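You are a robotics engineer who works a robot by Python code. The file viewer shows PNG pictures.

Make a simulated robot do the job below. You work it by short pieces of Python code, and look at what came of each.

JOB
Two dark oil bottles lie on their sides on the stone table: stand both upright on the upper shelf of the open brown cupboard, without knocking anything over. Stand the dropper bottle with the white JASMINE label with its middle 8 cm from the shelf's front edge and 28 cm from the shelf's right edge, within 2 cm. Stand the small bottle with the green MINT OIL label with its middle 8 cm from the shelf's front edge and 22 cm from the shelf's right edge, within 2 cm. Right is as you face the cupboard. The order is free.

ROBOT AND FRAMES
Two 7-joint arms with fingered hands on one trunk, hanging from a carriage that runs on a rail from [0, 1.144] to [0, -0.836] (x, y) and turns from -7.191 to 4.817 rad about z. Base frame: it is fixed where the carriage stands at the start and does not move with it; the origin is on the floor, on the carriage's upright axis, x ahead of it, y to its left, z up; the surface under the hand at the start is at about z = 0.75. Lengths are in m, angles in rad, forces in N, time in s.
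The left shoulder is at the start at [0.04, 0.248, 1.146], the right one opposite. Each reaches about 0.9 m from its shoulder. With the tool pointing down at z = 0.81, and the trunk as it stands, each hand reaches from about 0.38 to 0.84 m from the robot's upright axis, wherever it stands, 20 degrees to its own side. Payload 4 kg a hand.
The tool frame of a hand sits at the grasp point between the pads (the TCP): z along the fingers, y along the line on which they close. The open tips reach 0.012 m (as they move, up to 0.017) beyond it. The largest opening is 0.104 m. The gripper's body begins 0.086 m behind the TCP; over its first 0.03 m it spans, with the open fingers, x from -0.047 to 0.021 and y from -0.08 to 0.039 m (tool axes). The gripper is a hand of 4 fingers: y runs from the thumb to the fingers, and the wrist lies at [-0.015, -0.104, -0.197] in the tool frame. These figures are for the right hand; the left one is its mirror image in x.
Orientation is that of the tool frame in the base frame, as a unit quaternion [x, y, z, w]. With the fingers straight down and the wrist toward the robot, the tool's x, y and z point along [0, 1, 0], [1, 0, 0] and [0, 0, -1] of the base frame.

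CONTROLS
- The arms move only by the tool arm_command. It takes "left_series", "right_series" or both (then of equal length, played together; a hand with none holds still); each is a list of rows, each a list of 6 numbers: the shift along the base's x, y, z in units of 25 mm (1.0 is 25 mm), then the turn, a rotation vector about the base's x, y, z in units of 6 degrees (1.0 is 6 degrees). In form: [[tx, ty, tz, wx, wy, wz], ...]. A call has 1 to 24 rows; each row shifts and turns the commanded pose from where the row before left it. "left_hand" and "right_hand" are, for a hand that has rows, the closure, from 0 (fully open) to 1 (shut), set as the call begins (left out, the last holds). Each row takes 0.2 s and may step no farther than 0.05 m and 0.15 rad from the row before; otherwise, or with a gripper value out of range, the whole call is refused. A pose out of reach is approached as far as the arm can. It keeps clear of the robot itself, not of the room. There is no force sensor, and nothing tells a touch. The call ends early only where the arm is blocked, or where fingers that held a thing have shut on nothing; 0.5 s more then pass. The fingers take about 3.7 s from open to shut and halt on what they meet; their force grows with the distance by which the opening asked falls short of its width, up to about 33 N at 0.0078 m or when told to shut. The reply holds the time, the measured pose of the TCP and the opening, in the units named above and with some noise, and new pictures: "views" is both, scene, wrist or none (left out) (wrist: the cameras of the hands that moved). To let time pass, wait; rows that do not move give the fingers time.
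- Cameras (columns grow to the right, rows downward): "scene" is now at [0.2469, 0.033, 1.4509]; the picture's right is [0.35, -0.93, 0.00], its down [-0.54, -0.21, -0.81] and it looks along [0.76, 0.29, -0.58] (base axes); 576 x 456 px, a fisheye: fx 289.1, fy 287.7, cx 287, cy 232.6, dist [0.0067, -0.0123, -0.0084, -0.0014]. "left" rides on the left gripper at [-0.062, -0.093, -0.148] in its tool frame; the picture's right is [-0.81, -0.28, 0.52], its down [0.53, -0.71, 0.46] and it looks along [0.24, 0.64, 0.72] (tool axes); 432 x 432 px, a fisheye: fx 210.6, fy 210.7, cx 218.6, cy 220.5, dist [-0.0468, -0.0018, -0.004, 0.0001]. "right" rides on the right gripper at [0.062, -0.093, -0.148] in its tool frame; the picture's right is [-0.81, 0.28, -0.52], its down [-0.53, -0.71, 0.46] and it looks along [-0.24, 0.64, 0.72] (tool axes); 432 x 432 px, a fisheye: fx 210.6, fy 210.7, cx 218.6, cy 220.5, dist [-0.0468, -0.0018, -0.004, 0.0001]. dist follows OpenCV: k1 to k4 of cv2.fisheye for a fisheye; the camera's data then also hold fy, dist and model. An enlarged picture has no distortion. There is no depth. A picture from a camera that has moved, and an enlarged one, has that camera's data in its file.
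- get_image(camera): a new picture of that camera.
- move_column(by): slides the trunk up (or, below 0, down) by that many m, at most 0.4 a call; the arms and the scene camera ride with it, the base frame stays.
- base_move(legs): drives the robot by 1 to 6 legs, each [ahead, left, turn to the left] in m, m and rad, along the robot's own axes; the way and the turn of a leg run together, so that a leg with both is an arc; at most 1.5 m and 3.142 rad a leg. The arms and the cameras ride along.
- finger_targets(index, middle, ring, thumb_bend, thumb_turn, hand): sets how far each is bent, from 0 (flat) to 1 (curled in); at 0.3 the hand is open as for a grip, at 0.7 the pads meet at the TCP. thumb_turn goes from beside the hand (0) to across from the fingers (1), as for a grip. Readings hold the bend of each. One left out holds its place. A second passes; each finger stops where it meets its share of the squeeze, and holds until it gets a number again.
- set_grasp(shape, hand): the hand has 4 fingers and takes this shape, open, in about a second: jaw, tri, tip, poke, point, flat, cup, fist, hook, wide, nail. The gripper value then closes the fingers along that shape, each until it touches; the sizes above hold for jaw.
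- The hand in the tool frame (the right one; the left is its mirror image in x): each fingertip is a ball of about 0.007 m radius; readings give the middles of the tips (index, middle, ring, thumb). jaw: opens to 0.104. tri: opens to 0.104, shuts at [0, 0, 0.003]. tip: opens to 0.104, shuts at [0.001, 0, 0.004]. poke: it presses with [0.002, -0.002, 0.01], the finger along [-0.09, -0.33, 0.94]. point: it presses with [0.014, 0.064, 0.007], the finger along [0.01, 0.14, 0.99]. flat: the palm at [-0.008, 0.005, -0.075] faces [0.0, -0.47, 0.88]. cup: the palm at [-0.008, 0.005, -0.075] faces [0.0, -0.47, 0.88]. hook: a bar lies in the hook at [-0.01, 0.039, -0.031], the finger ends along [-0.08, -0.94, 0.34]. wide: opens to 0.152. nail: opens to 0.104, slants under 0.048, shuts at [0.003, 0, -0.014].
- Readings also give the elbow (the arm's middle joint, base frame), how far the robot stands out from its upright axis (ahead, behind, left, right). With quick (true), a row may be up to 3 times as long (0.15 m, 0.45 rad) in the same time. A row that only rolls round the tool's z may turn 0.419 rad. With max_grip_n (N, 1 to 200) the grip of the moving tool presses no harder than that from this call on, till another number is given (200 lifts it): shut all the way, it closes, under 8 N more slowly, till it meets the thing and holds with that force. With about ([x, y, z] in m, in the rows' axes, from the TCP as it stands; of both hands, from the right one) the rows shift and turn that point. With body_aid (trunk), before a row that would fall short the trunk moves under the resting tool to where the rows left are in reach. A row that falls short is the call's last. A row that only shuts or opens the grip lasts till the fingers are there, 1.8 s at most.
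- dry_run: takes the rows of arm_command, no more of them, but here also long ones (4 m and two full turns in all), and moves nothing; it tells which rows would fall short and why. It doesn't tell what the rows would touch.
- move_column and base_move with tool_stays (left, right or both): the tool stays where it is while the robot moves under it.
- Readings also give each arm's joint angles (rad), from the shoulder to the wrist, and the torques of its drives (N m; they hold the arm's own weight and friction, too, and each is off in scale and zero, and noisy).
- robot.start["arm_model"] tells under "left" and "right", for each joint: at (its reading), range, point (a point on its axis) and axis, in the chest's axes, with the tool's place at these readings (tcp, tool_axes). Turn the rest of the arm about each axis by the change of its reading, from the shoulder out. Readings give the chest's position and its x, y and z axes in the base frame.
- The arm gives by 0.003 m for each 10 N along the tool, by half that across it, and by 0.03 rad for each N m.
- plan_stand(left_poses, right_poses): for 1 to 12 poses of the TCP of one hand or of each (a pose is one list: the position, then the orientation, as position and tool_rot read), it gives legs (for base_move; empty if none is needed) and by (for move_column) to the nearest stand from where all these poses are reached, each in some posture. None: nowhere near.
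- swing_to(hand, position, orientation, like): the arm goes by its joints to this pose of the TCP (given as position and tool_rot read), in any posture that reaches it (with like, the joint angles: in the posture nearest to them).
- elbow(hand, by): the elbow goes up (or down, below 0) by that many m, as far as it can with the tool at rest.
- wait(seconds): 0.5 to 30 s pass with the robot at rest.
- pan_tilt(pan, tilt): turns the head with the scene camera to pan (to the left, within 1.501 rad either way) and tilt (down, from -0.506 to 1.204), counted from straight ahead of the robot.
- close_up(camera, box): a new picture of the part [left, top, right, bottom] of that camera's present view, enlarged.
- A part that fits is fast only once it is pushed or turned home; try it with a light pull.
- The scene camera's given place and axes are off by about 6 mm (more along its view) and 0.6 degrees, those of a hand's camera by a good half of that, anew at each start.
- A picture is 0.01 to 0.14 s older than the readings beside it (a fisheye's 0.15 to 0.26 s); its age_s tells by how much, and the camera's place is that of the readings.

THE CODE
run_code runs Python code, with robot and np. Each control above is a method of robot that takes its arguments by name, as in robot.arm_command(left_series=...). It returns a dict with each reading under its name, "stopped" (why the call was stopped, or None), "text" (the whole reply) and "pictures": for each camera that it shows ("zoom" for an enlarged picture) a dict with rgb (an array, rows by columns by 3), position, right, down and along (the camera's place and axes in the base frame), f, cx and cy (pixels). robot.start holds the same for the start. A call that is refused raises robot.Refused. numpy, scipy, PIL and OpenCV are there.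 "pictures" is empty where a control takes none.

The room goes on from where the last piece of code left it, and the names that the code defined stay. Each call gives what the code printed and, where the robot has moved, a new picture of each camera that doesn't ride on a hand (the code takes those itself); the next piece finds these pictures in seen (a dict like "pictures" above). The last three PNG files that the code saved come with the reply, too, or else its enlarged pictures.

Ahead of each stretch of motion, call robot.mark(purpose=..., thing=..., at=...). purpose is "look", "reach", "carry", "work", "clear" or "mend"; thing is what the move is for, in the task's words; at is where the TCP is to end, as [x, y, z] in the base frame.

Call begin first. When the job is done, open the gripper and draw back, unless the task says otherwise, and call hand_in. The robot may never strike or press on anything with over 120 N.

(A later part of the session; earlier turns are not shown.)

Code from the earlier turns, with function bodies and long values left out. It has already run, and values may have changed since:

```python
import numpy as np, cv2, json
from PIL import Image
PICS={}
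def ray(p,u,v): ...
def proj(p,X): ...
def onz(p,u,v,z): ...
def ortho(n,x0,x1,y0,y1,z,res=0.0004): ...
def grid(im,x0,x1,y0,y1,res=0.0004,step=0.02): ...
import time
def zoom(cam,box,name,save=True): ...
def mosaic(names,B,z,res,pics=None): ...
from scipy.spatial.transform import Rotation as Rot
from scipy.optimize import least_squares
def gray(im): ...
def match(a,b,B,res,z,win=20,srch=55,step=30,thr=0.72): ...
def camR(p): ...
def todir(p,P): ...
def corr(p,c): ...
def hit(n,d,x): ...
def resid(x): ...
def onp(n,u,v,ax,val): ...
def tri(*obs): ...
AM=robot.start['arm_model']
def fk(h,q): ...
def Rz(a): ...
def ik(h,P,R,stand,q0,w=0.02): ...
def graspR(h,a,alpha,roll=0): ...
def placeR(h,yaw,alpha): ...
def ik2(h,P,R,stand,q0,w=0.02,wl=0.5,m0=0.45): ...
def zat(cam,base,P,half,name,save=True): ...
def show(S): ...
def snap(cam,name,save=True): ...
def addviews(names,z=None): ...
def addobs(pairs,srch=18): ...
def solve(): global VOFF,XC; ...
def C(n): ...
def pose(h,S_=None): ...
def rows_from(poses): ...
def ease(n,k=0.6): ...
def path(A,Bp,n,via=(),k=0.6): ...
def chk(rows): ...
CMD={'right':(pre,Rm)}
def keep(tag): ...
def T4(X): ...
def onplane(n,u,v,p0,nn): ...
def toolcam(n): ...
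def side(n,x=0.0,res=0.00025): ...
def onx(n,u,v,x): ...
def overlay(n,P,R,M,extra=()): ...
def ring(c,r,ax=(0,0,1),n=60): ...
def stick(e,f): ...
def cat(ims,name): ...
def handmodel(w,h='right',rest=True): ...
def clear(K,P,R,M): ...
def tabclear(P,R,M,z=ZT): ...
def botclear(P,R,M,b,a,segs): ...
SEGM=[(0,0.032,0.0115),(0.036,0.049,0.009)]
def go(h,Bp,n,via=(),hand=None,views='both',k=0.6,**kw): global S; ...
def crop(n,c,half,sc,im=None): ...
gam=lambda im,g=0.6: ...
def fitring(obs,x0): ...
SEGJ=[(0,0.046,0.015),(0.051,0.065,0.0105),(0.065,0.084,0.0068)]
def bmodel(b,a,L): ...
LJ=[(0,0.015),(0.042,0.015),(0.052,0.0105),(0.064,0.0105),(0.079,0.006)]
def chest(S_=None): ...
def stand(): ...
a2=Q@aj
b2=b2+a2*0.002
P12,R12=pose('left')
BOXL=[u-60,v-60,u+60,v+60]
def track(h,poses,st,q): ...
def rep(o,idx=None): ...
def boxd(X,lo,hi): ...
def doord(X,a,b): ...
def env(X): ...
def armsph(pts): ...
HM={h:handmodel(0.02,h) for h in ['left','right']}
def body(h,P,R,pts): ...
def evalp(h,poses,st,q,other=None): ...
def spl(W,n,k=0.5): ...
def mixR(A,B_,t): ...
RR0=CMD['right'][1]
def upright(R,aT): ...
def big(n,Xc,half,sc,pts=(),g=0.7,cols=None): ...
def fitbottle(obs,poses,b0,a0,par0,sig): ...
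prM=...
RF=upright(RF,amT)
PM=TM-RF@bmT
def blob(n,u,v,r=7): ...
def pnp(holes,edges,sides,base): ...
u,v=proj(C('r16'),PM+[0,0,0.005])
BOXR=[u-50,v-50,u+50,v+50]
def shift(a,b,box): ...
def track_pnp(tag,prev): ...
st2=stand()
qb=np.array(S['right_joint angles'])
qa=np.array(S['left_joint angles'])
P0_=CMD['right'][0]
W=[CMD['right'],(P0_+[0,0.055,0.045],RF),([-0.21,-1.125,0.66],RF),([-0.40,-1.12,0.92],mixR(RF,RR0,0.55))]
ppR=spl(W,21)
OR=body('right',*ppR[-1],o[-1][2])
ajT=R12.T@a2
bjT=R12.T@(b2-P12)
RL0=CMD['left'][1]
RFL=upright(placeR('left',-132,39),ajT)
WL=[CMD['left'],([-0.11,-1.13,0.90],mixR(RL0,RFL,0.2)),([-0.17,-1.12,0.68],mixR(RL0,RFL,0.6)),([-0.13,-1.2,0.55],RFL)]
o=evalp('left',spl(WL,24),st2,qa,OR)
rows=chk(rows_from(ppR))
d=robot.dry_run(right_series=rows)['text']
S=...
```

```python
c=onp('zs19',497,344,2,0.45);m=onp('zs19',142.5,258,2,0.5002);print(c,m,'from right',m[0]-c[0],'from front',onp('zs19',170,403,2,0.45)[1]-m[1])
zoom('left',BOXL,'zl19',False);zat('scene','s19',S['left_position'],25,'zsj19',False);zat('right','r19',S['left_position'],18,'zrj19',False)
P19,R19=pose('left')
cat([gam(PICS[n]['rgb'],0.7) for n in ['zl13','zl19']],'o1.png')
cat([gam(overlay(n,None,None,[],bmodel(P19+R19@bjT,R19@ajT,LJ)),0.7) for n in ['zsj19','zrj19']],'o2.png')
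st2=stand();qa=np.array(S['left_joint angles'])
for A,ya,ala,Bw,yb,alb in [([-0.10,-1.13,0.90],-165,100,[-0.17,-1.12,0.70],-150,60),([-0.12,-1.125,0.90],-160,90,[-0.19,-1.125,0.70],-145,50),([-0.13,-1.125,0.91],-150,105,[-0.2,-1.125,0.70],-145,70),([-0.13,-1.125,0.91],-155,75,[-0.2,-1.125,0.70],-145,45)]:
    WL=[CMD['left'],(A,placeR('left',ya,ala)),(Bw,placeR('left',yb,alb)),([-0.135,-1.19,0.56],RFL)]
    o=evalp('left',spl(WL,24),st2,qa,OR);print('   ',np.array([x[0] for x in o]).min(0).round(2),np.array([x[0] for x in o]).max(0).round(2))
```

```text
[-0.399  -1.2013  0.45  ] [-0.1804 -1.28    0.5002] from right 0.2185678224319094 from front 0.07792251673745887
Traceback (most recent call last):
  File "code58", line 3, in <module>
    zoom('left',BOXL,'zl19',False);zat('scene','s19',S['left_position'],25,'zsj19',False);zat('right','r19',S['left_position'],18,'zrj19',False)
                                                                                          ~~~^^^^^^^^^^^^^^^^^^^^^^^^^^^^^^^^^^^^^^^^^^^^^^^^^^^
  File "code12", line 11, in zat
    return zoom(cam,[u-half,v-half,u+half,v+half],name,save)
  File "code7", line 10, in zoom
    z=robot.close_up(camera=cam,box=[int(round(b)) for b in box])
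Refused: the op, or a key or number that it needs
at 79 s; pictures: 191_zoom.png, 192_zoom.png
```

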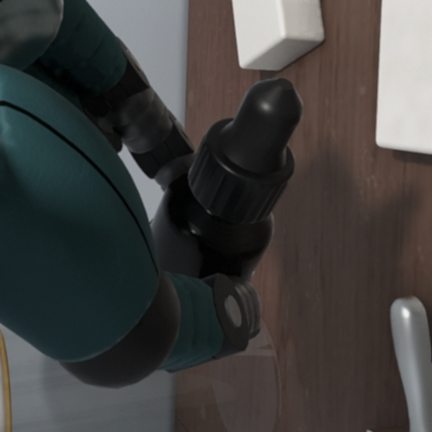

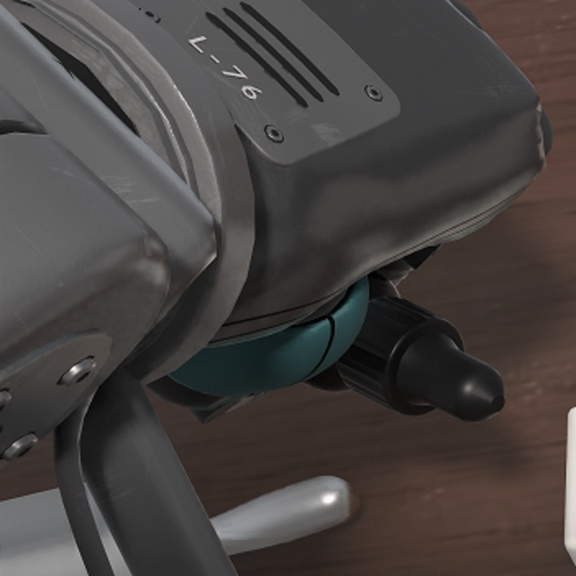

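```python
P19,R19=pose('left')
st2=stand();qa=np.array(S['left_joint angles'])
for A,ya,ala,Bw,yb,alb in [([-0.10,-1.13,0.90],-165,100,[-0.17,-1.12,0.70],-150,60),([-0.12,-1.125,0.90],-160,90,[-0.19,-1.125,0.70],-145,50),([-0.13,-1.125,0.91],-180,105,[-0.2,-1.125,0.70],-160,70),([-0.13,-1.125,0.91],-175,75,[-0.2,-1.125,0.70],-155,45),([-0.14,-1.125,0.91],-190,85,[-0.21,-1.125,0.71],-160,55)]:
    WL=[CMD['left'],(A,placeR('left',ya,ala)),(Bw,placeR('left',yb,alb)),([-0.135,-1.19,0.56],RFL)]
    o=evalp('left',spl(WL,24),st2,qa,OR);print('   ',np.array([x[0] for x in o]).min(0).round(2),np.array([x[0] for x in o]).max(0).round(2))
print(RL0)
```

```text
margin 0.02 err 0.0 {'doorL': 0.046, 'doorR': 0.225, 'top': 0.03, 'items': 0.085, 'shelf': 0.1, 'table': 0.302, 'other': 0.07} end [ 0.91  0.21 -1.72  1.48 -0.13 -1.48  2.98] [ 0.23 -0.99  0.79]
    [ 0.91  0.18 -1.91  1.48 -0.13 -1.99  0.03] [ 1.85  0.8  -0.77  2.08  1.23 -1.48  2.98]
  margin 0.02 err 0.0 {'doorL': 0.046, 'doorR': 0.203, 'top': 0.032, 'items': 0.085, 'shelf': 0.1, 'table': 0.302, 'other': 0.066} end [ 0.91  0.21 -1.72  1.48 -0.13 -1.48  2.98] [ 0.23 -0.99  0.79]
    [ 0.91  0.14 -1.88  1.48 -0.13 -1.99  0.03] [ 1.82  0.8  -0.77  2.08  1.2  -1.48  2.98]
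  margin 0.02 err 0.0 {'doorL': 0.046, 'doorR': 0.187, 'top': 0.022, 'items': 0.084, 'shelf': 0.1, 'table': 0.302, 'other': 0.045} end [ 0.91  0.21 -1.72  1.48 -0.13 -1.48  2.98] [ 0.23 -0.99  0.79]
    [ 0.91  0.09 -1.8   1.48 -0.13 -1.99  0.03] [ 1.76  0.8  -0.77  2.08  1.09 -1.48  2.98]
  margin 0.02 err 0.0 {'doorL': 0.043, 'doorR': 0.197, 'top': 0.028, 'items': 0.086, 'shelf': 0.1, 'table': 0.302, 'other': 0.108} end [ 0.67  0.21 -1.43  1.48 -0.35 -1.43  2.77] [ 0.24 -0.94  0.75]
    [ 0.67  0.21 -1.44  1.48 -0.35 -1.99  0.03] [ 1.42  0.8  -0.77  2.08  0.84 -1.43  2.77]
  margin 0.02 err 0.0 {'doorL': 0.044, 'doorR': 0.189, 'top': 0.024, 'items': 0.085, 'shelf': 0.1, 'table': 0.3, 'other': 0.089} end [ 0.57  0.19 -1.3   1.48 -0.45 -1.39  2.68] [ 0.23 -0.91  0.73]
    [ 0.57  0.14 -1.31  1.48 -0.45 -1.99  0.03] [ 1.33  0.8  -0.77  2.08  0.76 -1.39  2.68]
[[ 0.5701 -0.677   0.4654]
 [-0.5273 -0.736  -0.4246]
 [ 0.63   -0.0033 -0.7766]]
at 79 s; pictures: none, as the robot has not moved
```

```python
def rod(a,t):
    K=np.array([[0,-a[2],a[1]],[a[2],0,-a[0]],[-a[1],a[0],0]]);return np.eye(3)+np.sin(t)*K+(1-np.cos(t))*K@K
AN={h:{k:np.array(v,float) for k,v in AM[h].items()} for h in AM}
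for h in AN:AN[h]['axis']/=np.linalg.norm(AN[h]['axis'],axis=1,keepdims=True)
def fkj(h,q):
    m=AN[h];R=np.eye(3);t=np.zeros(3);pts=np.zeros((7,3));ax=np.zeros((7,3))
    for i in range(7):
        p=m['point'][i];pts[i]=R@p+t;ax[i]=R@m['axis'][i];Ri=rod(m['axis'][i],q[i]-m['at'][i]);t=t+R@(p-Ri@p);R=R@Ri
    P=R@m['tcp']+t;return P,R@m['tool_axes'].T,pts,np.vstack([np.cross(ax,P-pts).T,ax.T])
def ftrack(h,poses,st,q):
    Rc=Rz(st[1]);c=np.array([0,st[0],st[2]]);out=[]
    for P,R in poses:
        Pl=Rc.T@(P-c);Rl=Rc.T@R
        for it in range(3):
            p,r,pts,J=fkj(h,q);E=Rl@r.T;e=np.r_[Pl-p,0.5*np.array([E[2,1]-E[1,2],E[0,2]-E[2,0],E[1,0]-E[0,1]])]
            q=q+J.T@np.linalg.solve(J@J.T+1e-5*np.eye(6),e)
        out.append((q,pts@Rc.T+c))
    return out
HM['left']=np.vstack([handmodel(0.02,'left')[::3],[list(bjT+ajT*s)+[r] for s,r in [(0.008,0.018),(0.035,0.017),(0.06,0.012),(0.078,0.008)]]])
ORs=OR[::4];rgL=AN['left']['range']
def mk(x):
    RFx=upright(placeR('left',-135+x[12]*30,39),ajT)
    return [CMD['left'],(np.array([-0.11,-1.125,0.90])+x[:3]*0.1,Rot.from_rotvec(x[3:6]*0.5).as_matrix()@placeR('left',-185,80)),(np.array([-0.19,-1.12,0.70])+x[6:9]*0.1,Rot.from_rotvec(x[9:12]*0.5).as_matrix()@placeR('left',-158,50)),(np.array([-0.125,-1.215,0.555]),RFx)]
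def cost(x,pr=False):
    pp=spl(mk(x),18,0);o=ftrack('left',pp,st2,qa);r=[]
    for (P,R),(q,pts) in zip(pp,o):
        Bd=body('left',P,R,pts);e=env(Bd[:,:3])
        r+=[max(0,0.05-(e[k]-Bd[:,3]).min())*100 for k in ['doorL','top','items']]
        r.append(max(0,0.08-(np.linalg.norm(Bd[:,None,:3]-ORs[None,:,:3],axis=2)-Bd[:,None,3]-ORs[None,:,3]).min())*60)
        r+=list(np.maximum(0,0.08-np.minimum(q-rgL[:,0],rgL[:,1]-q))*15)
    rw=np.array(rows_from(pp));r+=list((rw*0.25).ravel())+[x[12]]
    return np.array(r)
t=time.time();so=least_squares(cost,np.zeros(13),max_nfev=25,diff_step=None);print(time.time()-t,so.cost,so.x)
WL=mk(so.x);print([w[0] for w in WL])
ppL=spl(WL,24,0.35);o=evalp('left',ppL,st2,qa,OR);print('   ',np.array([x[0] for x in o]).min(0).round(2),np.array([x[0] for x in o]).max(0).round(2))
for p_,x in list(zip(ppL,o))[::2]:print(p_[0].round(3),x[2][3].round(3),x[2][5].round(3))
rows=chk(rows_from(ppL));print(robot.dry_run(left_series=rows)['text'])
```

```text
3.8177437782287598 2.0791363425357554 [ 1.1338 -0.8479  0.3044 -0.2174 -0.8605 -0.9712  0.5196  0.1577  0.9179
 -0.3538 -0.9148 -0.2821  0.0498]
[array([ 0.138 , -1.2494,  0.9358]), array([ 0.0034, -1.2098,  0.9304]), array([-0.138 , -1.1042,  0.7918]), array([-0.125, -1.215,  0.555])]
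  margin 0.08 err 0.0 {'doorL': 0.047, 'doorR': 0.241, 'top': 0.05, 'items': 0.068, 'shelf': 0.066, 'table': 0.297, 'other': 0.136} end [ 0.5   0.19 -1.16  1.44 -0.51 -1.27  2.59] [ 0.24 -0.9   0.72]
    [ 0.5   0.18 -1.24  1.44 -0.51 -1.93  0.03] [ 1.21  0.8  -0.77  2.09  0.73 -1.27  2.59]
[ 0.138 -1.249  0.936] [ 0.409 -0.995  0.915] [ 0.126 -1.097  1.099]
[ 0.098 -1.24   0.935] [ 0.371 -1.016  0.915] [ 0.093 -1.104  1.113]
[ 0.056 -1.229  0.934] [ 0.333 -1.03   0.914] [ 0.061 -1.11   1.124]
[ 0.012 -1.214  0.931] [ 0.298 -1.038  0.909] [ 0.031 -1.11   1.129]
[-0.032 -1.19   0.921] [ 0.27  -1.038  0.893] [ 0.002 -1.088  1.117]
[-0.082 -1.154  0.889] [ 0.245 -1.026  0.859] [-0.035 -1.036  1.073]
[-0.123 -1.119  0.841] [ 0.225 -1.003  0.818] [-0.073 -0.975  1.005]
[-0.138 -1.104  0.79 ] [ 0.223 -0.976  0.782] [-0.093 -0.939  0.933]
[-0.138 -1.113  0.738] [ 0.236 -0.949  0.754] [-0.098 -0.935  0.868]
[-0.136 -1.133  0.686] [ 0.246 -0.926  0.735] [-0.099 -0.95   0.808]
[-0.134 -1.159  0.637] [ 0.249 -0.911  0.725] [-0.097 -0.972  0.755]
[-0.13  -1.186  0.595] [ 0.246 -0.903  0.719] [-0.093 -0.998  0.709]
[-0.125 -1.215  0.555] [ 0.237 -0.9    0.717] [-0.089 -1.025  0.667]
n 24 max step 0.03722436600744621 0.14582657287535072
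every row is in reach
left fingertips at the last pose, as now bent (base frame): [[-0.114, -1.23, 0.552], [-0.092, -1.177, 0.585], [-0.083, -1.163, 0.575], [-0.141, -1.202, 0.552]]
at 79 s; pictures: scene
```

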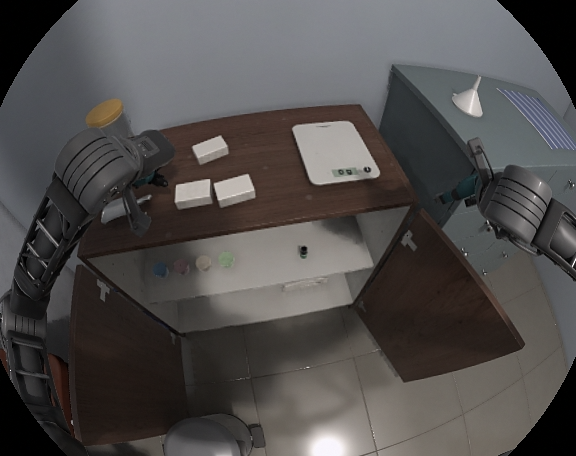

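```python
robot.mark(purpose='carry',thing='dropper bottle with the white JASMINE label',at=[-0.119,-1.279,0.478])
S=robot.arm_command(left_series=rows,views='both');CMD['left']=ppL[-1];show(S);keep('20');print(S['left_elbow'])
P20,R20=pose('left')
zat('scene','s20',P20+[0,0,0.01],20,'zs20',False);zoom('left',BOXL,'zl20',False)
cat([big('zs20',P20+[0,0,0.012],75,4),big('zl20',P20+[0,0,0.02],150,2),big('zsj19',P19+R19@ajT*0.025,150,2)],'o1.png')
snap('left','l20')
```

```text
stopped None
time_s 84.7
left_position [-0.1245, -1.217, 0.555]
left_tool_rot [0.83, 0.356, -0.395, 0.171]
left_finger_gap 0.0235
left_fingertips [[0.0, 0.0176, 0.0037], [0.0085, -0.0013, -0.0586], [0.026, -0.0056, -0.0652], [0.0011, -0.0201, 0.0023]]
left_joint angles [0.602, 0.218, -1.292, 1.436, -0.417, -1.306, 2.674]
right_position [-0.4019, -1.1196, 0.9194]
right_tool_rot [0.784, -0.56, 0.221, 0.154]
right_finger_gap 0.0452
right_fingertips [[0.0002, 0.03, 0.0042], [-0.0088, -0.0045, -0.0483], [-0.0246, -0.0069, -0.0563], [0.0002, -0.0301, 0.003]]
right_joint angles [2.192, 1.213, -1.988, 2.206, -2.108, 1.454, -0.908]
robot x, y, heading [-0.0031, -0.6434, -1.754]
chest position [-0.0001, -0.6447, 0.9952]
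[0.2436, -0.9227, 0.7314]
at 85 s; pictures: scene, o1.png, l20.png
```

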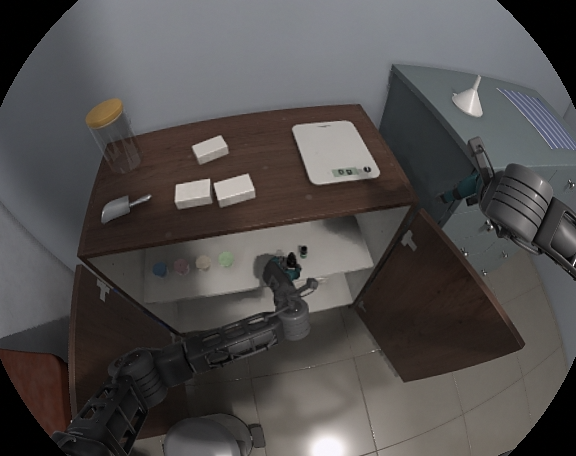

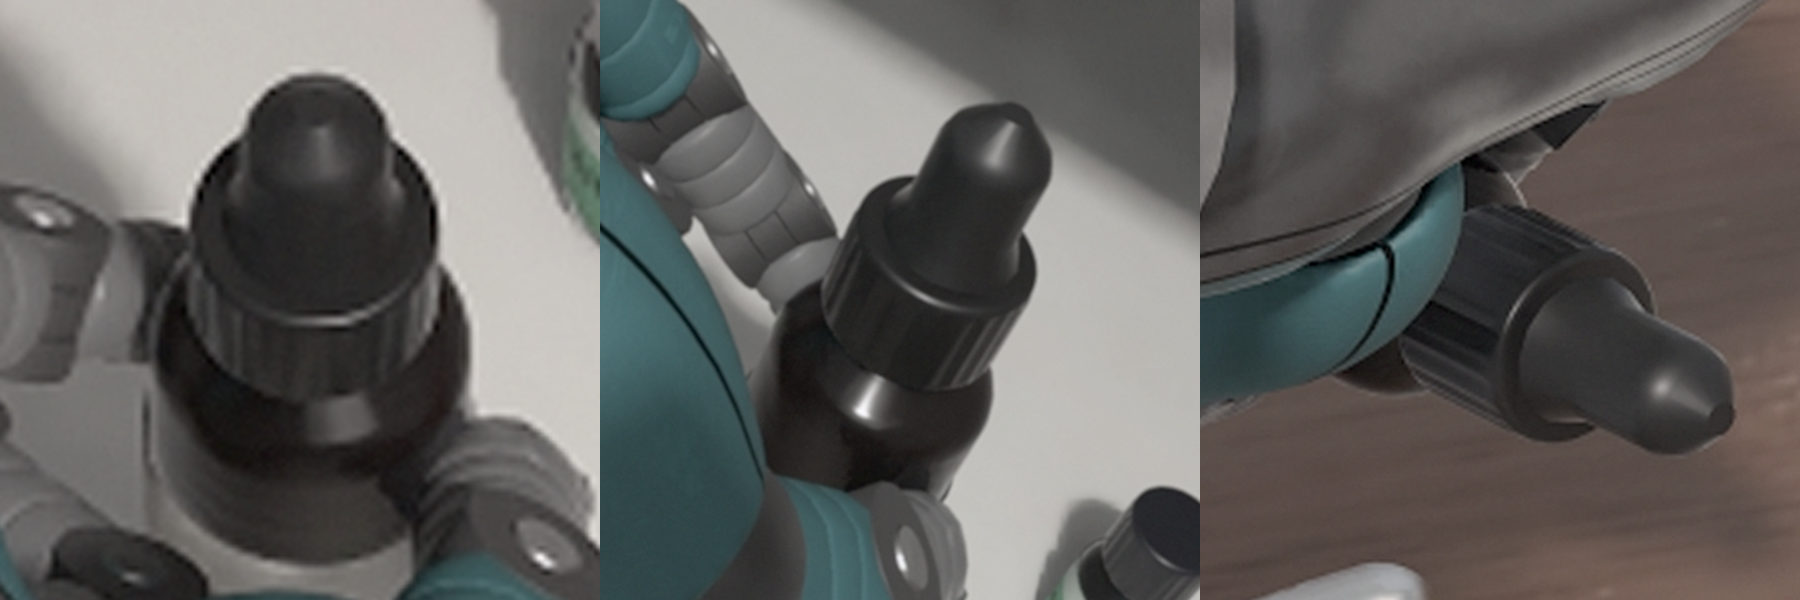

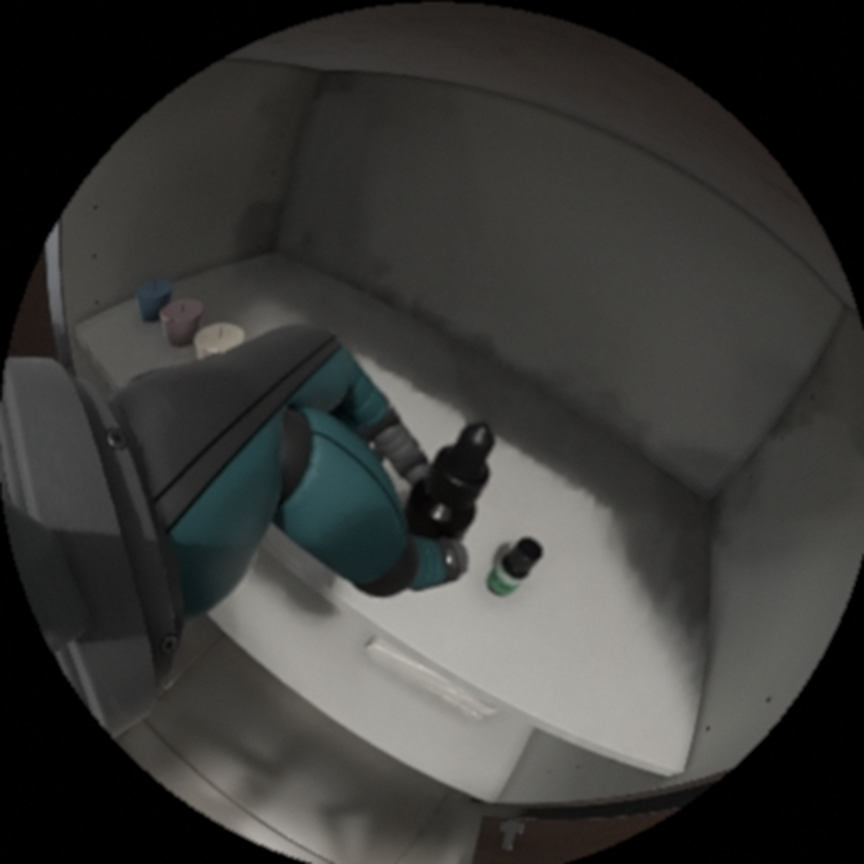

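```python
obsJ={'zs20B':[('s5','rc',[(189,225),(439,215),(310,328),(225,155),(402,148),(230,300),(400,294)]),('s4','rc',[(308,399),(225,365),(395,368)]),('s1','R',[(300,563),(200,532),(385,545)]),('L','rt',[(319,93)])],
'zl20B':[('s5','rc',[(437,272),(305,176),(262,200),(320,295),(400,312)]),('s4','rc',[(345,390),(270,363),(225,310)]),('L','rt',[(408,103),(420,112)])],
'zsj19B':[('s5','rc',[(345,441),(300,380),(320,300),(405,250),(453,300)]),('s4','rc',[(200,340),(290,206)]),('L','rt',[(534,413),(507,424)])]}
pr0=dict(s1=.0035,s4=.051,s5=.0635,L=.0825,R=.0147,rc=.0105,rt=.0015)
bT2,aT2,prJ=fitbottle(obsJ,{'zs20B':(P20,R20),'zl20B':(P20,R20),'zsj19B':(P19,R19)},bjT,ajT,pr0,0.0006)
print(R20@aT2,np.degrees(np.arccos((R20@aT2)[2])),'base under tcp',-bT2@aT2,-bjT@ajT,'axis when lying',R12@aT2)
Bq=(0.61,0.72,-0.25,-0.15)
Image.fromarray(np.hstack([grid(gam(ortho(C(n),*Bq,0.7642,0.0002),0.55),*Bq,0.0002,0.01) for n in ['zl8','s3_5','zs8']])).save('o2.png')
LJ2=[(prJ['s1'],prJ['R']),(0.04,prJ['R']),(prJ['s4'],prJ['rc']),(prJ['s5'],prJ['rc']),(prJ['L'],prJ['rt'])]
cat([big('zs20',P20+[0,0,0.012],75,4,bmodel(P20+R20@bT2,R20@aT2,LJ2)),big('zl20',P20+[0,0,0.02],150,2,bmodel(P20+R20@bT2,R20@aT2,LJ2))],'o1.png')
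print('mint cap by left cam',onp('l20',264,274.5,2,0.5002))
```

```text
b [0.0196 0.0009 0.0201] a [-0.7437 -0.0373 -0.6675] {'s1': 0.0053, 's4': 0.0479, 's5': 0.0626, 'L': 0.0847, 'R': 0.0115, 'rc': 0.0108, 'rt': 0.0021} [[ 0.001   0.002  -0.0011]
 [-0.0011 -0.     -0.0008]
 [-0.0023  0.0002 -0.0014]] rms 2.030424547743848 sd deg [0.4809 0.3364]
[0.0055 0.0639 0.9979] 3.676171742743017 base under tcp 0.027997212585228543 0.02903130413755353 axis when lying [-0.8578 -0.5114  0.0519]
mint cap by left cam [-0.1781 -1.2807  0.5002]
at 85 s; pictures: o2.png, o1.png
```

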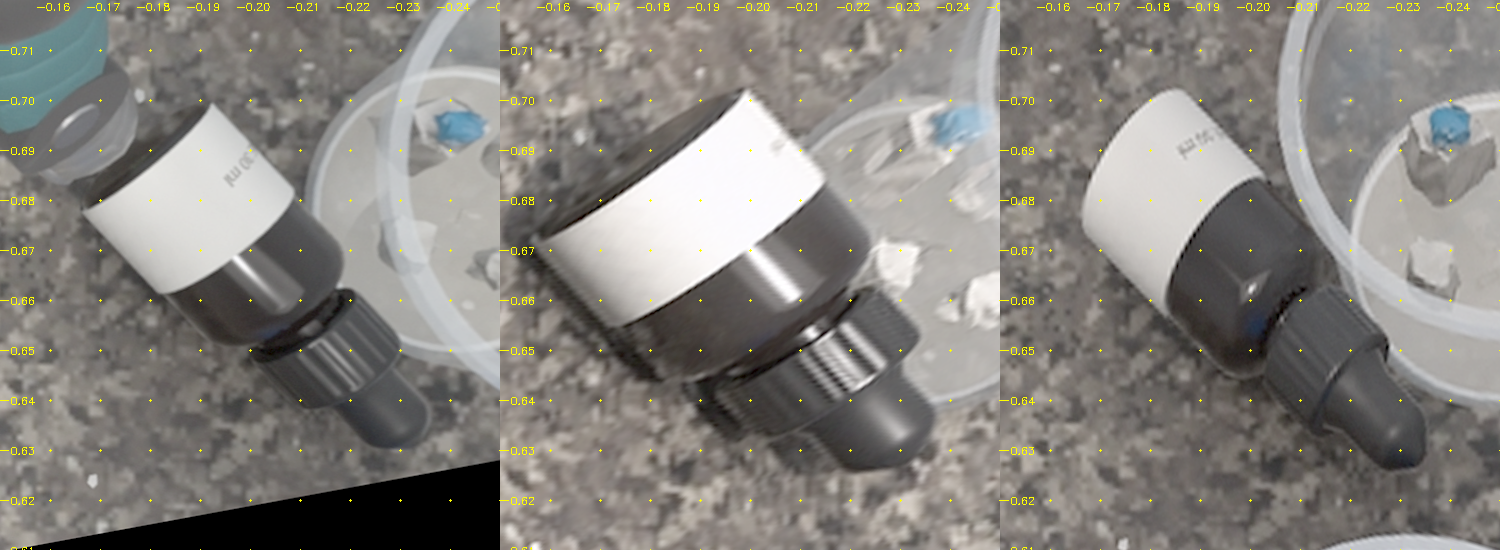

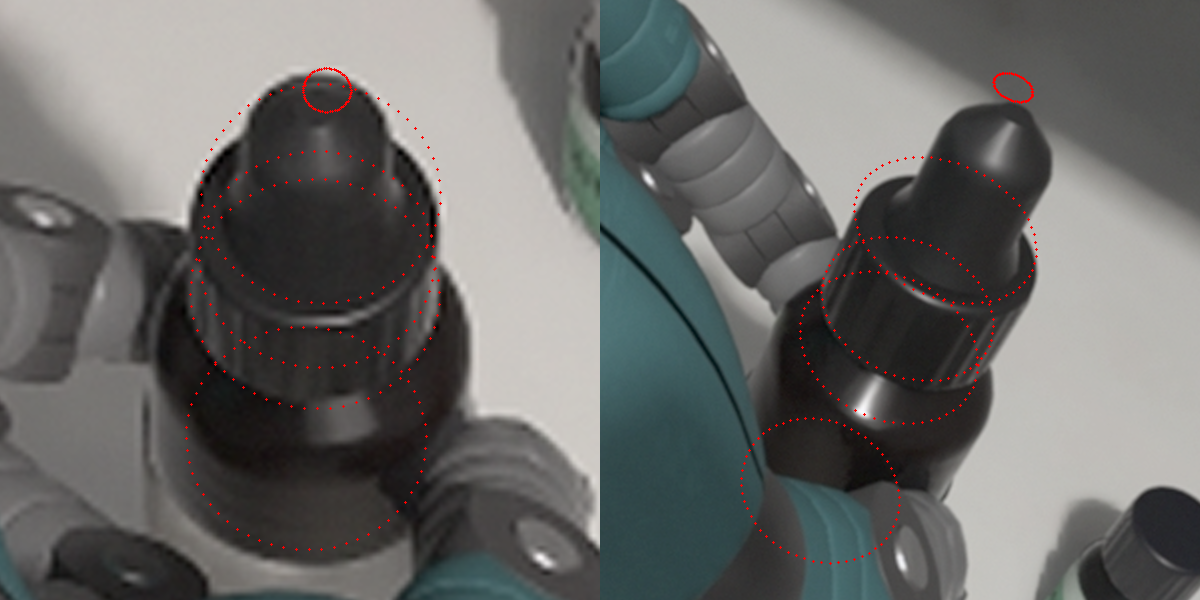

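```python
obsJ['zs20B'][2]=('s2','R',[(300,563),(200,532),(385,545)])
pr0=dict(s2=.0274,s4=.0488,s5=.0633,L=.0845,R=.0145,rc=.0107,rt=.0018)
bT2,aT2,prJ=fitbottle(obsJ,{'zs20B':(P20,R20),'zl20B':(P20,R20),'zsj19B':(P19,R19)},bjT,ajT,pr0,0.0005)
print(R20@aT2,np.degrees(np.arccos((R20@aT2)[2])),'base under tcp',-bT2@aT2,-bjT@ajT,'axis when lying',R12@aT2)
RFL=upright(CMD['left'][1],aT2);TJ=np.array([-0.1195,-1.282,0.450]);PJ=TJ-RFL@bT2;print(PJ)
MB=np.array([-0.1804,-1.28,0.45]);up=np.array([0,0,1.])
for w in [0.02,0.033]:
    M=handmodel(w,'left');print(w,botclear(PJ,RFL,M,MB,up,SEGM),tabclear(PJ,RFL,M[M[:,2]>-0.13],0.45))
via=[[-0.121,-1.27,0.54]]
o=evalp('left',path(CMD['left'],(PJ+[0,0,0.008],RFL),7,via),stand(),np.array(S['left_joint angles']))
```

```text
b [ 0.0239 -0.0035  0.0162] a [-0.7981  0.0297 -0.6018] {'s2': 0.0271, 's4': 0.05, 's5': 0.0633, 'L': 0.0836, 'R': 0.0154, 'rc': 0.0109, 'rt': 0.0016} [[ 0.001   0.0019 -0.001 ]
 [-0.0012  0.     -0.0008]
 [-0.0023  0.0001 -0.0012]] rms 1.1428341942997797 sd deg [0.6046 0.5603]
[-0.0046 -0.0442  0.999 ] 2.54775656431692 base under tcp 0.02890712623926391 0.02903130413755353 axis when lying [-0.822  -0.5685 -0.0333]
[-0.1186 -1.2848  0.4789]
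0.02 0.026819972642979965 0.01828694125293301
0.033 0.02066335732019303 0.01828694125293301
  margin 0.14 err 0.0 {'doorL': 0.055, 'doorR': 0.249, 'top': 0.099, 'items': 0.153, 'shelf': -0.002, 'table': 0.301} end [ 0.66  0.08 -1.31  0.96 -0.51 -1.01  2.86] [ 0.19 -0.93  0.74]
at 85 s; pictures: none, as the robot has not moved
```

```python
aJ=(aT2+ajT)/np.linalg.norm(aT2+ajT);bJ=(bT2+bjT)/2
RFL=upright(CMD['left'][1],aJ);PJ=TJ-RFL@bJ
print(S['left_joint torques'])
go('left',(PJ+[0,0.0005,-0.0005],RFL),10,via=[[-0.121,-1.275,0.54],PJ+[0,0.0005,0.025]],k=0.8);keep('21');print(S['left_joint torques'])
zat('scene','s21',PJ,20,'zs21',False);zoom('left',BOXL,'zl21',False)
cat([gam(PICS[n]['rgb'],0.75) for n in ['zs21','zl20','zl21']],'o2.png')
print('shift px',shift('zl20','zl21',(195,135,290,225)))
snap('left','l21')
```

```text
[12.42, -3.14, 4.75, 6.79, -1.01, -0.2, 0.05]
n 10 max step 0.019123150496659514 0.0037907983659072435
stopped None t 87.1 pos [-0.1183 -1.2837  0.4796] err [-0.0001 -0.0012  0.0012] [ 0.22 -0.26 -0.26] gap 0.0237 [[-0.0003, 0.0168, 0.0039], [0.0085, -0.0013, -0.0586], [0.026, -0.0056, -0.0652], [0.0002, -0.0214, 0.0029]] [0.658, 0.066, -1.3, 0.935, -0.492, -0.998, 2.843]
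[12.6, -4.13, 3.42, 5.41, -0.6, -0.18, 0.01]
shift px [ 0.8435 -2.6862]
at 87 s; pictures: scene, o2.png, l21.png
```

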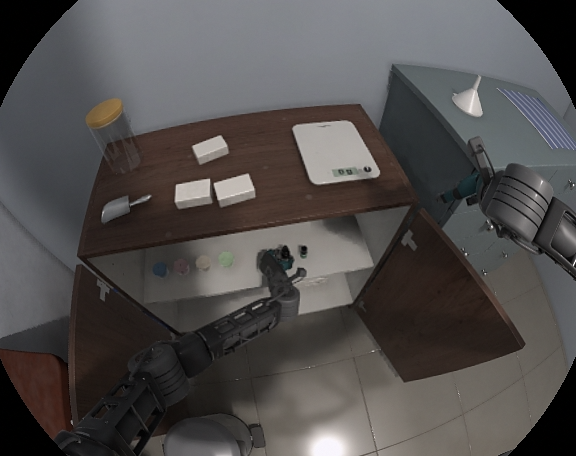

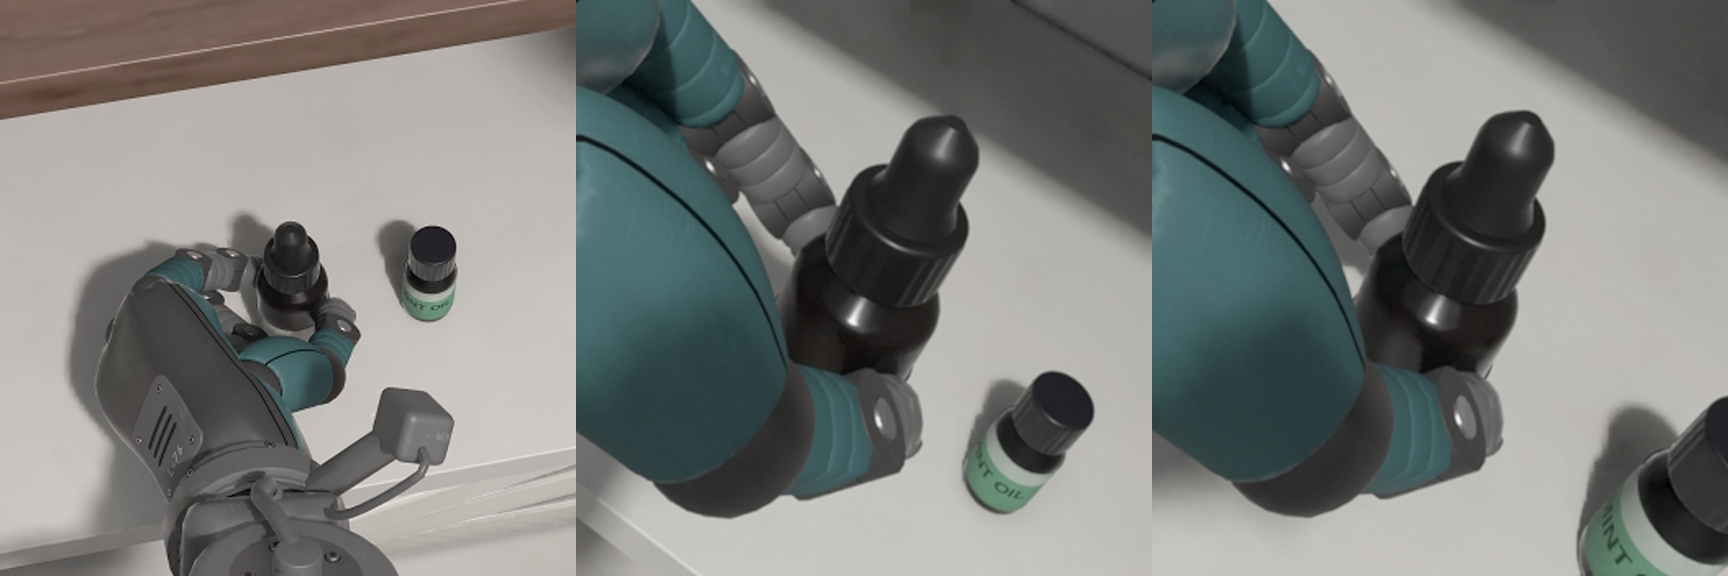

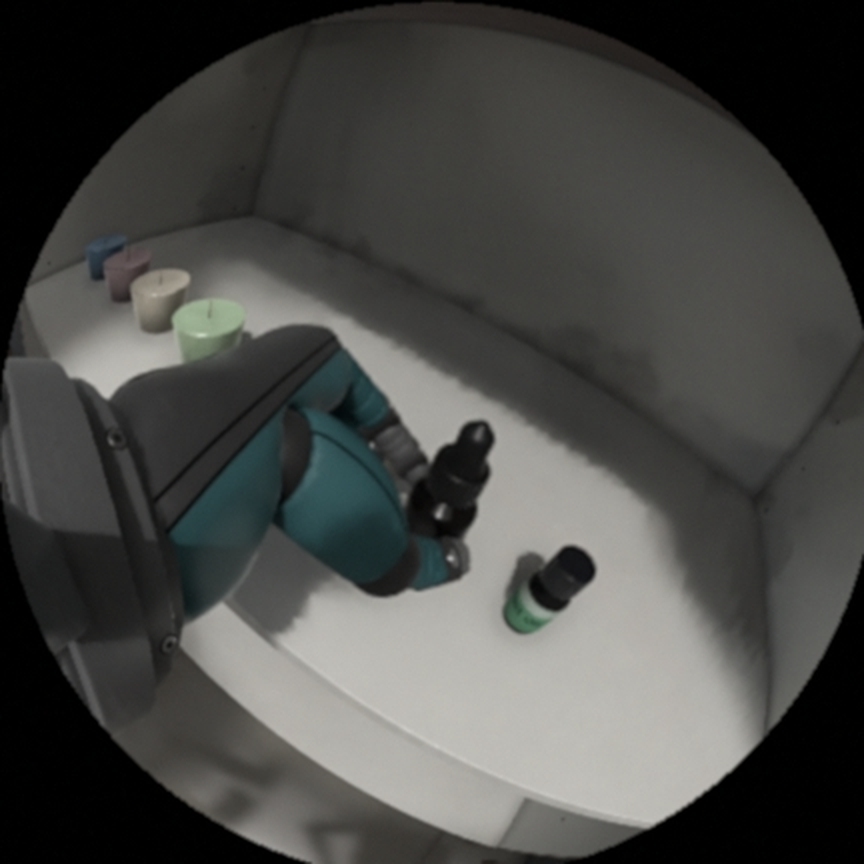

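```python
tj=tri(('zs21',291,227),('zl21',(1527-1152)*.75,115*.75));tm=tri(('zs21',433,244),('l21',287.5,281))
print(tj,tm,'height over mint cap',tj[0][2]-tm[0][2],'expected',prJ['L']-prM['L'])
if tj[0][2]-tm[0][2]<prJ['L']-prM['L']+0.003:
    robot.mark(purpose='clear',thing='dropper bottle with the white JASMINE label',at=[-0.11,-1.15,0.59])
    S=robot.arm_command(left_series=[[0]*6],left_hand=0.48,views='both');keep('22');print(S['stopped'],S['left_finger_gap'])
    zat('scene','s22',PJ,20,'zs22',False);zoom('left',BOXL,'zl22',False)
    cat([gam(PICS[n]['rgb'],0.75) for n in ['zs22','zl22']],'o2.png')
    P0_=CMD['left'][0];HM['left']=handmodel(0.034,'left')
    for E in [[-0.12,-1.15,0.60],[-0.14,-1.16,0.60]]:
        pp=spl([CMD['left'],(P0_-0.065*RFL[:,2],RFL),(E,RFL)],10,0.7)
        o=evalp('left',pp,stand(),np.array(S['left_joint angles']))
        print([round(float(botclear(P,R,HM['left'],TJ,up,SEGJ)),3) for P,R in pp],min(botclear(P,R,HM['left'],MB,up,SEGM) for P,R in pp))
```

```text
(array([-0.1204, -1.282 ,  0.533 ]), [0.0, 0.0]) (array([-0.1791, -1.2808,  0.5014]), [0.0009, 0.0009]) height over mint cap 0.031637743880057245 expected 0.03347815364143766
None 0.0544
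  margin 0.14 err 0.0 {'doorL': 0.017, 'doorR': 0.249, 'top': 0.117, 'items': 0.172, 'shelf': 0.018, 'table': 0.298} end [ 0.54  0.28 -1.32  1.72 -0.48 -1.51  2.63] [ 0.27 -0.91  0.73]
[0.006, 0.01, 0.011, 0.021, 0.042, 0.053, 0.068, 0.085, 0.099, 0.108, 0.114] 0.02177060263359994
  margin 0.14 err 0.0 {'doorL': 0.023, 'doorR': 0.233, 'top': 0.116, 'items': 0.172, 'shelf': 0.018, 'table': 0.299} end [ 0.56  0.22 -1.31  1.64 -0.47 -1.49  2.63] [ 0.24 -0.91  0.73]
[0.006, 0.01, 0.011, 0.021, 0.042, 0.051, 0.062, 0.076, 0.089, 0.098, 0.104] 0.02177060263359994
at 89 s; pictures: scene, o2.png
```

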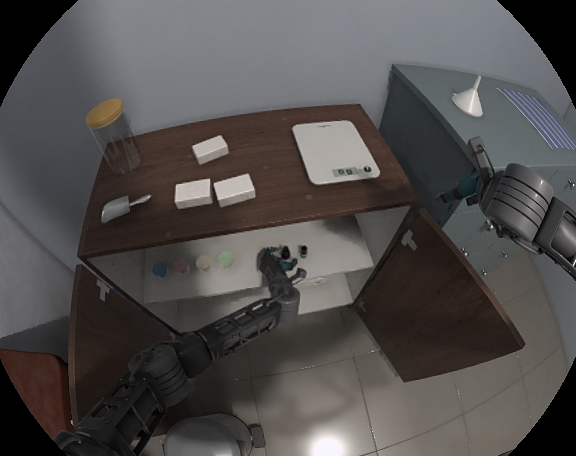

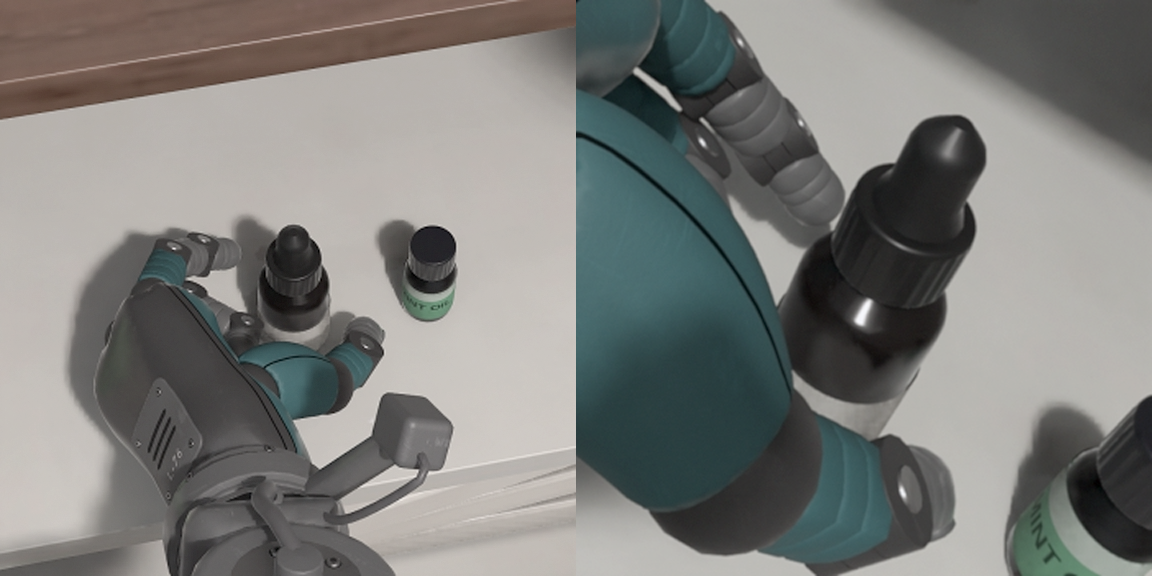

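```python
for E,dy_ in [([-0.17,-1.13,0.54],0),([-0.14,-1.13,0.54],12),([-0.16,-1.13,0.53],10)]:
    pp=spl([CMD['left'],(P0_-0.05*RFL[:,2]+[0,0.003,-0.005],Rz(np.radians(dy_*0.4))@RFL),(E,Rz(np.radians(dy_))@RFL)],10,0.7)
    o=evalp('left',pp,stand(),np.array(S['left_joint angles']))
    print([round(float(botclear(P,R,HM['left'],TJ,up,SEGJ)),3) for P,R in pp],min(botclear(P,R,HM['left'],MB,up,SEGM) for P,R in pp))
```

```text
margin 0.14 err 0.0 {'doorL': 0.039, 'doorR': 0.21, 'top': 0.131, 'items': 0.177, 'shelf': 0.018, 'table': 0.295} end [ 0.5   0.1  -1.38  1.44 -0.56 -1.44  2.75] [ 0.21 -0.89  0.71]
[0.006, 0.01, 0.013, 0.024, 0.033, 0.045, 0.06, 0.078, 0.095, 0.107, 0.115] 0.02177060263359994
  margin 0.14 err 0.0 {'doorL': 0.06, 'doorR': 0.234, 'top': 0.129, 'items': 0.176, 'shelf': 0.018, 'table': 0.293} end [ 0.47  0.06 -1.34  1.41 -0.59 -1.61  2.82] [ 0.2  -0.88  0.71]
[0.006, 0.01, 0.011, 0.018, 0.034, 0.047, 0.064, 0.083, 0.099, 0.11, 0.117] 0.02177060263359994
  margin 0.14 err 0.0 {'doorL': 0.059, 'doorR': 0.215, 'top': 0.13, 'items': 0.176, 'shelf': 0.018, 'table': 0.294} end [ 0.48  0.01 -1.35  1.32 -0.59 -1.56  2.83] [ 0.18 -0.88  0.71]
[0.006, 0.01, 0.011, 0.02, 0.034, 0.045, 0.061, 0.079, 0.096, 0.107, 0.114] 0.02177060263359994
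at 89 s; pictures: none, as the robot has not moved
```

```python
robot.mark(purpose='clear',thing='dropper bottle with the white JASMINE label',at=[-0.16,-1.13,0.53])
S=robot.arm_command(left_series=chk(rows_from(pp)),views='both');keep('23');print(S['stopped'],S['left_position'],S['left_elbow'])
zat('scene','s23',[-0.25,-1.27,0.46],58,'zs23');zat('left','l23',[-0.15,-1.28,0.48],50,'zl23');
```

```text
n 10 max step 0.029829844503479627 0.03204375608681481
None [-0.1604, -1.1287, 0.5281] [0.1836, -0.8773, 0.7073]
zs23 4.66 times; it has an f, cx and cy of its own (576, 576, 3)
zl23 3.89 times; it has an f, cx and cy of its own (432, 432, 3)
at 91 s; pictures: scene, zs23.png, zl23.png
```

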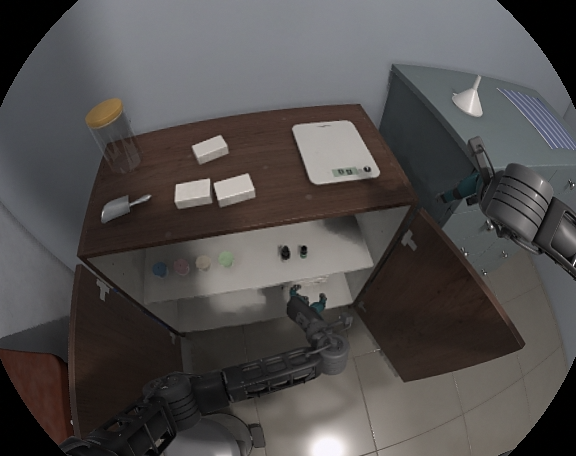

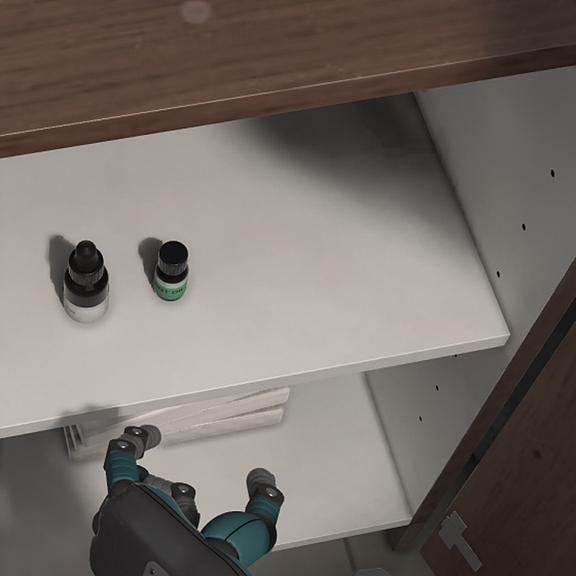

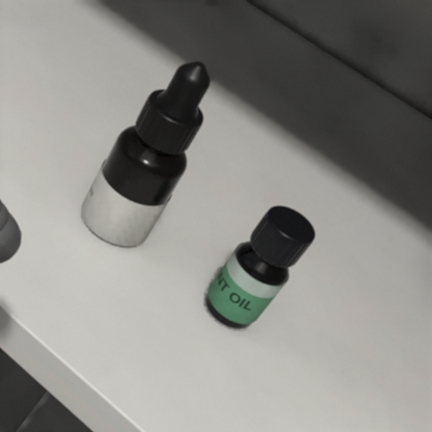

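```python
c=onp('zs23',509,335,2,0.45);e=onp('zs23',0,426,2,0.45);print(c,e)
for nm,uv,z_ in [('jasmine',(86,244),0.5336),('mint',(173.5,253),0.5002)]:
    m=onp('zs23',*uv,2,z_);yf=np.interp(m[0],[c[0],e[0]],[c[1],e[1]]);print(nm,m,'from right %.1f cm, from front %.1f cm'%(100*(m[0]-c[0]),100*(yf-m[1])))
print(tri(('zs23',86,244),('zl23',198,63)),tri(('zs23',173.5,253),('zl23',291,225)))
```

```text
[-0.3981 -1.2019  0.45  ] [-0.0489 -1.2037  0.45  ]
jasmine [-0.121  -1.28    0.5336] from right 27.7 cm, from front 7.7 cm
mint [-0.18   -1.2808  0.5002] from right 21.8 cm, from front 7.8 cm
(array([-0.1211, -1.2805,  0.5326]), [0.0, 0.0]) (array([-0.1803, -1.2811,  0.5   ]), [0.0003, 0.0003])
at 91 s; pictures: none, as the robot has not moved
```

Request:
hand_in()

```text
Handed in.
```

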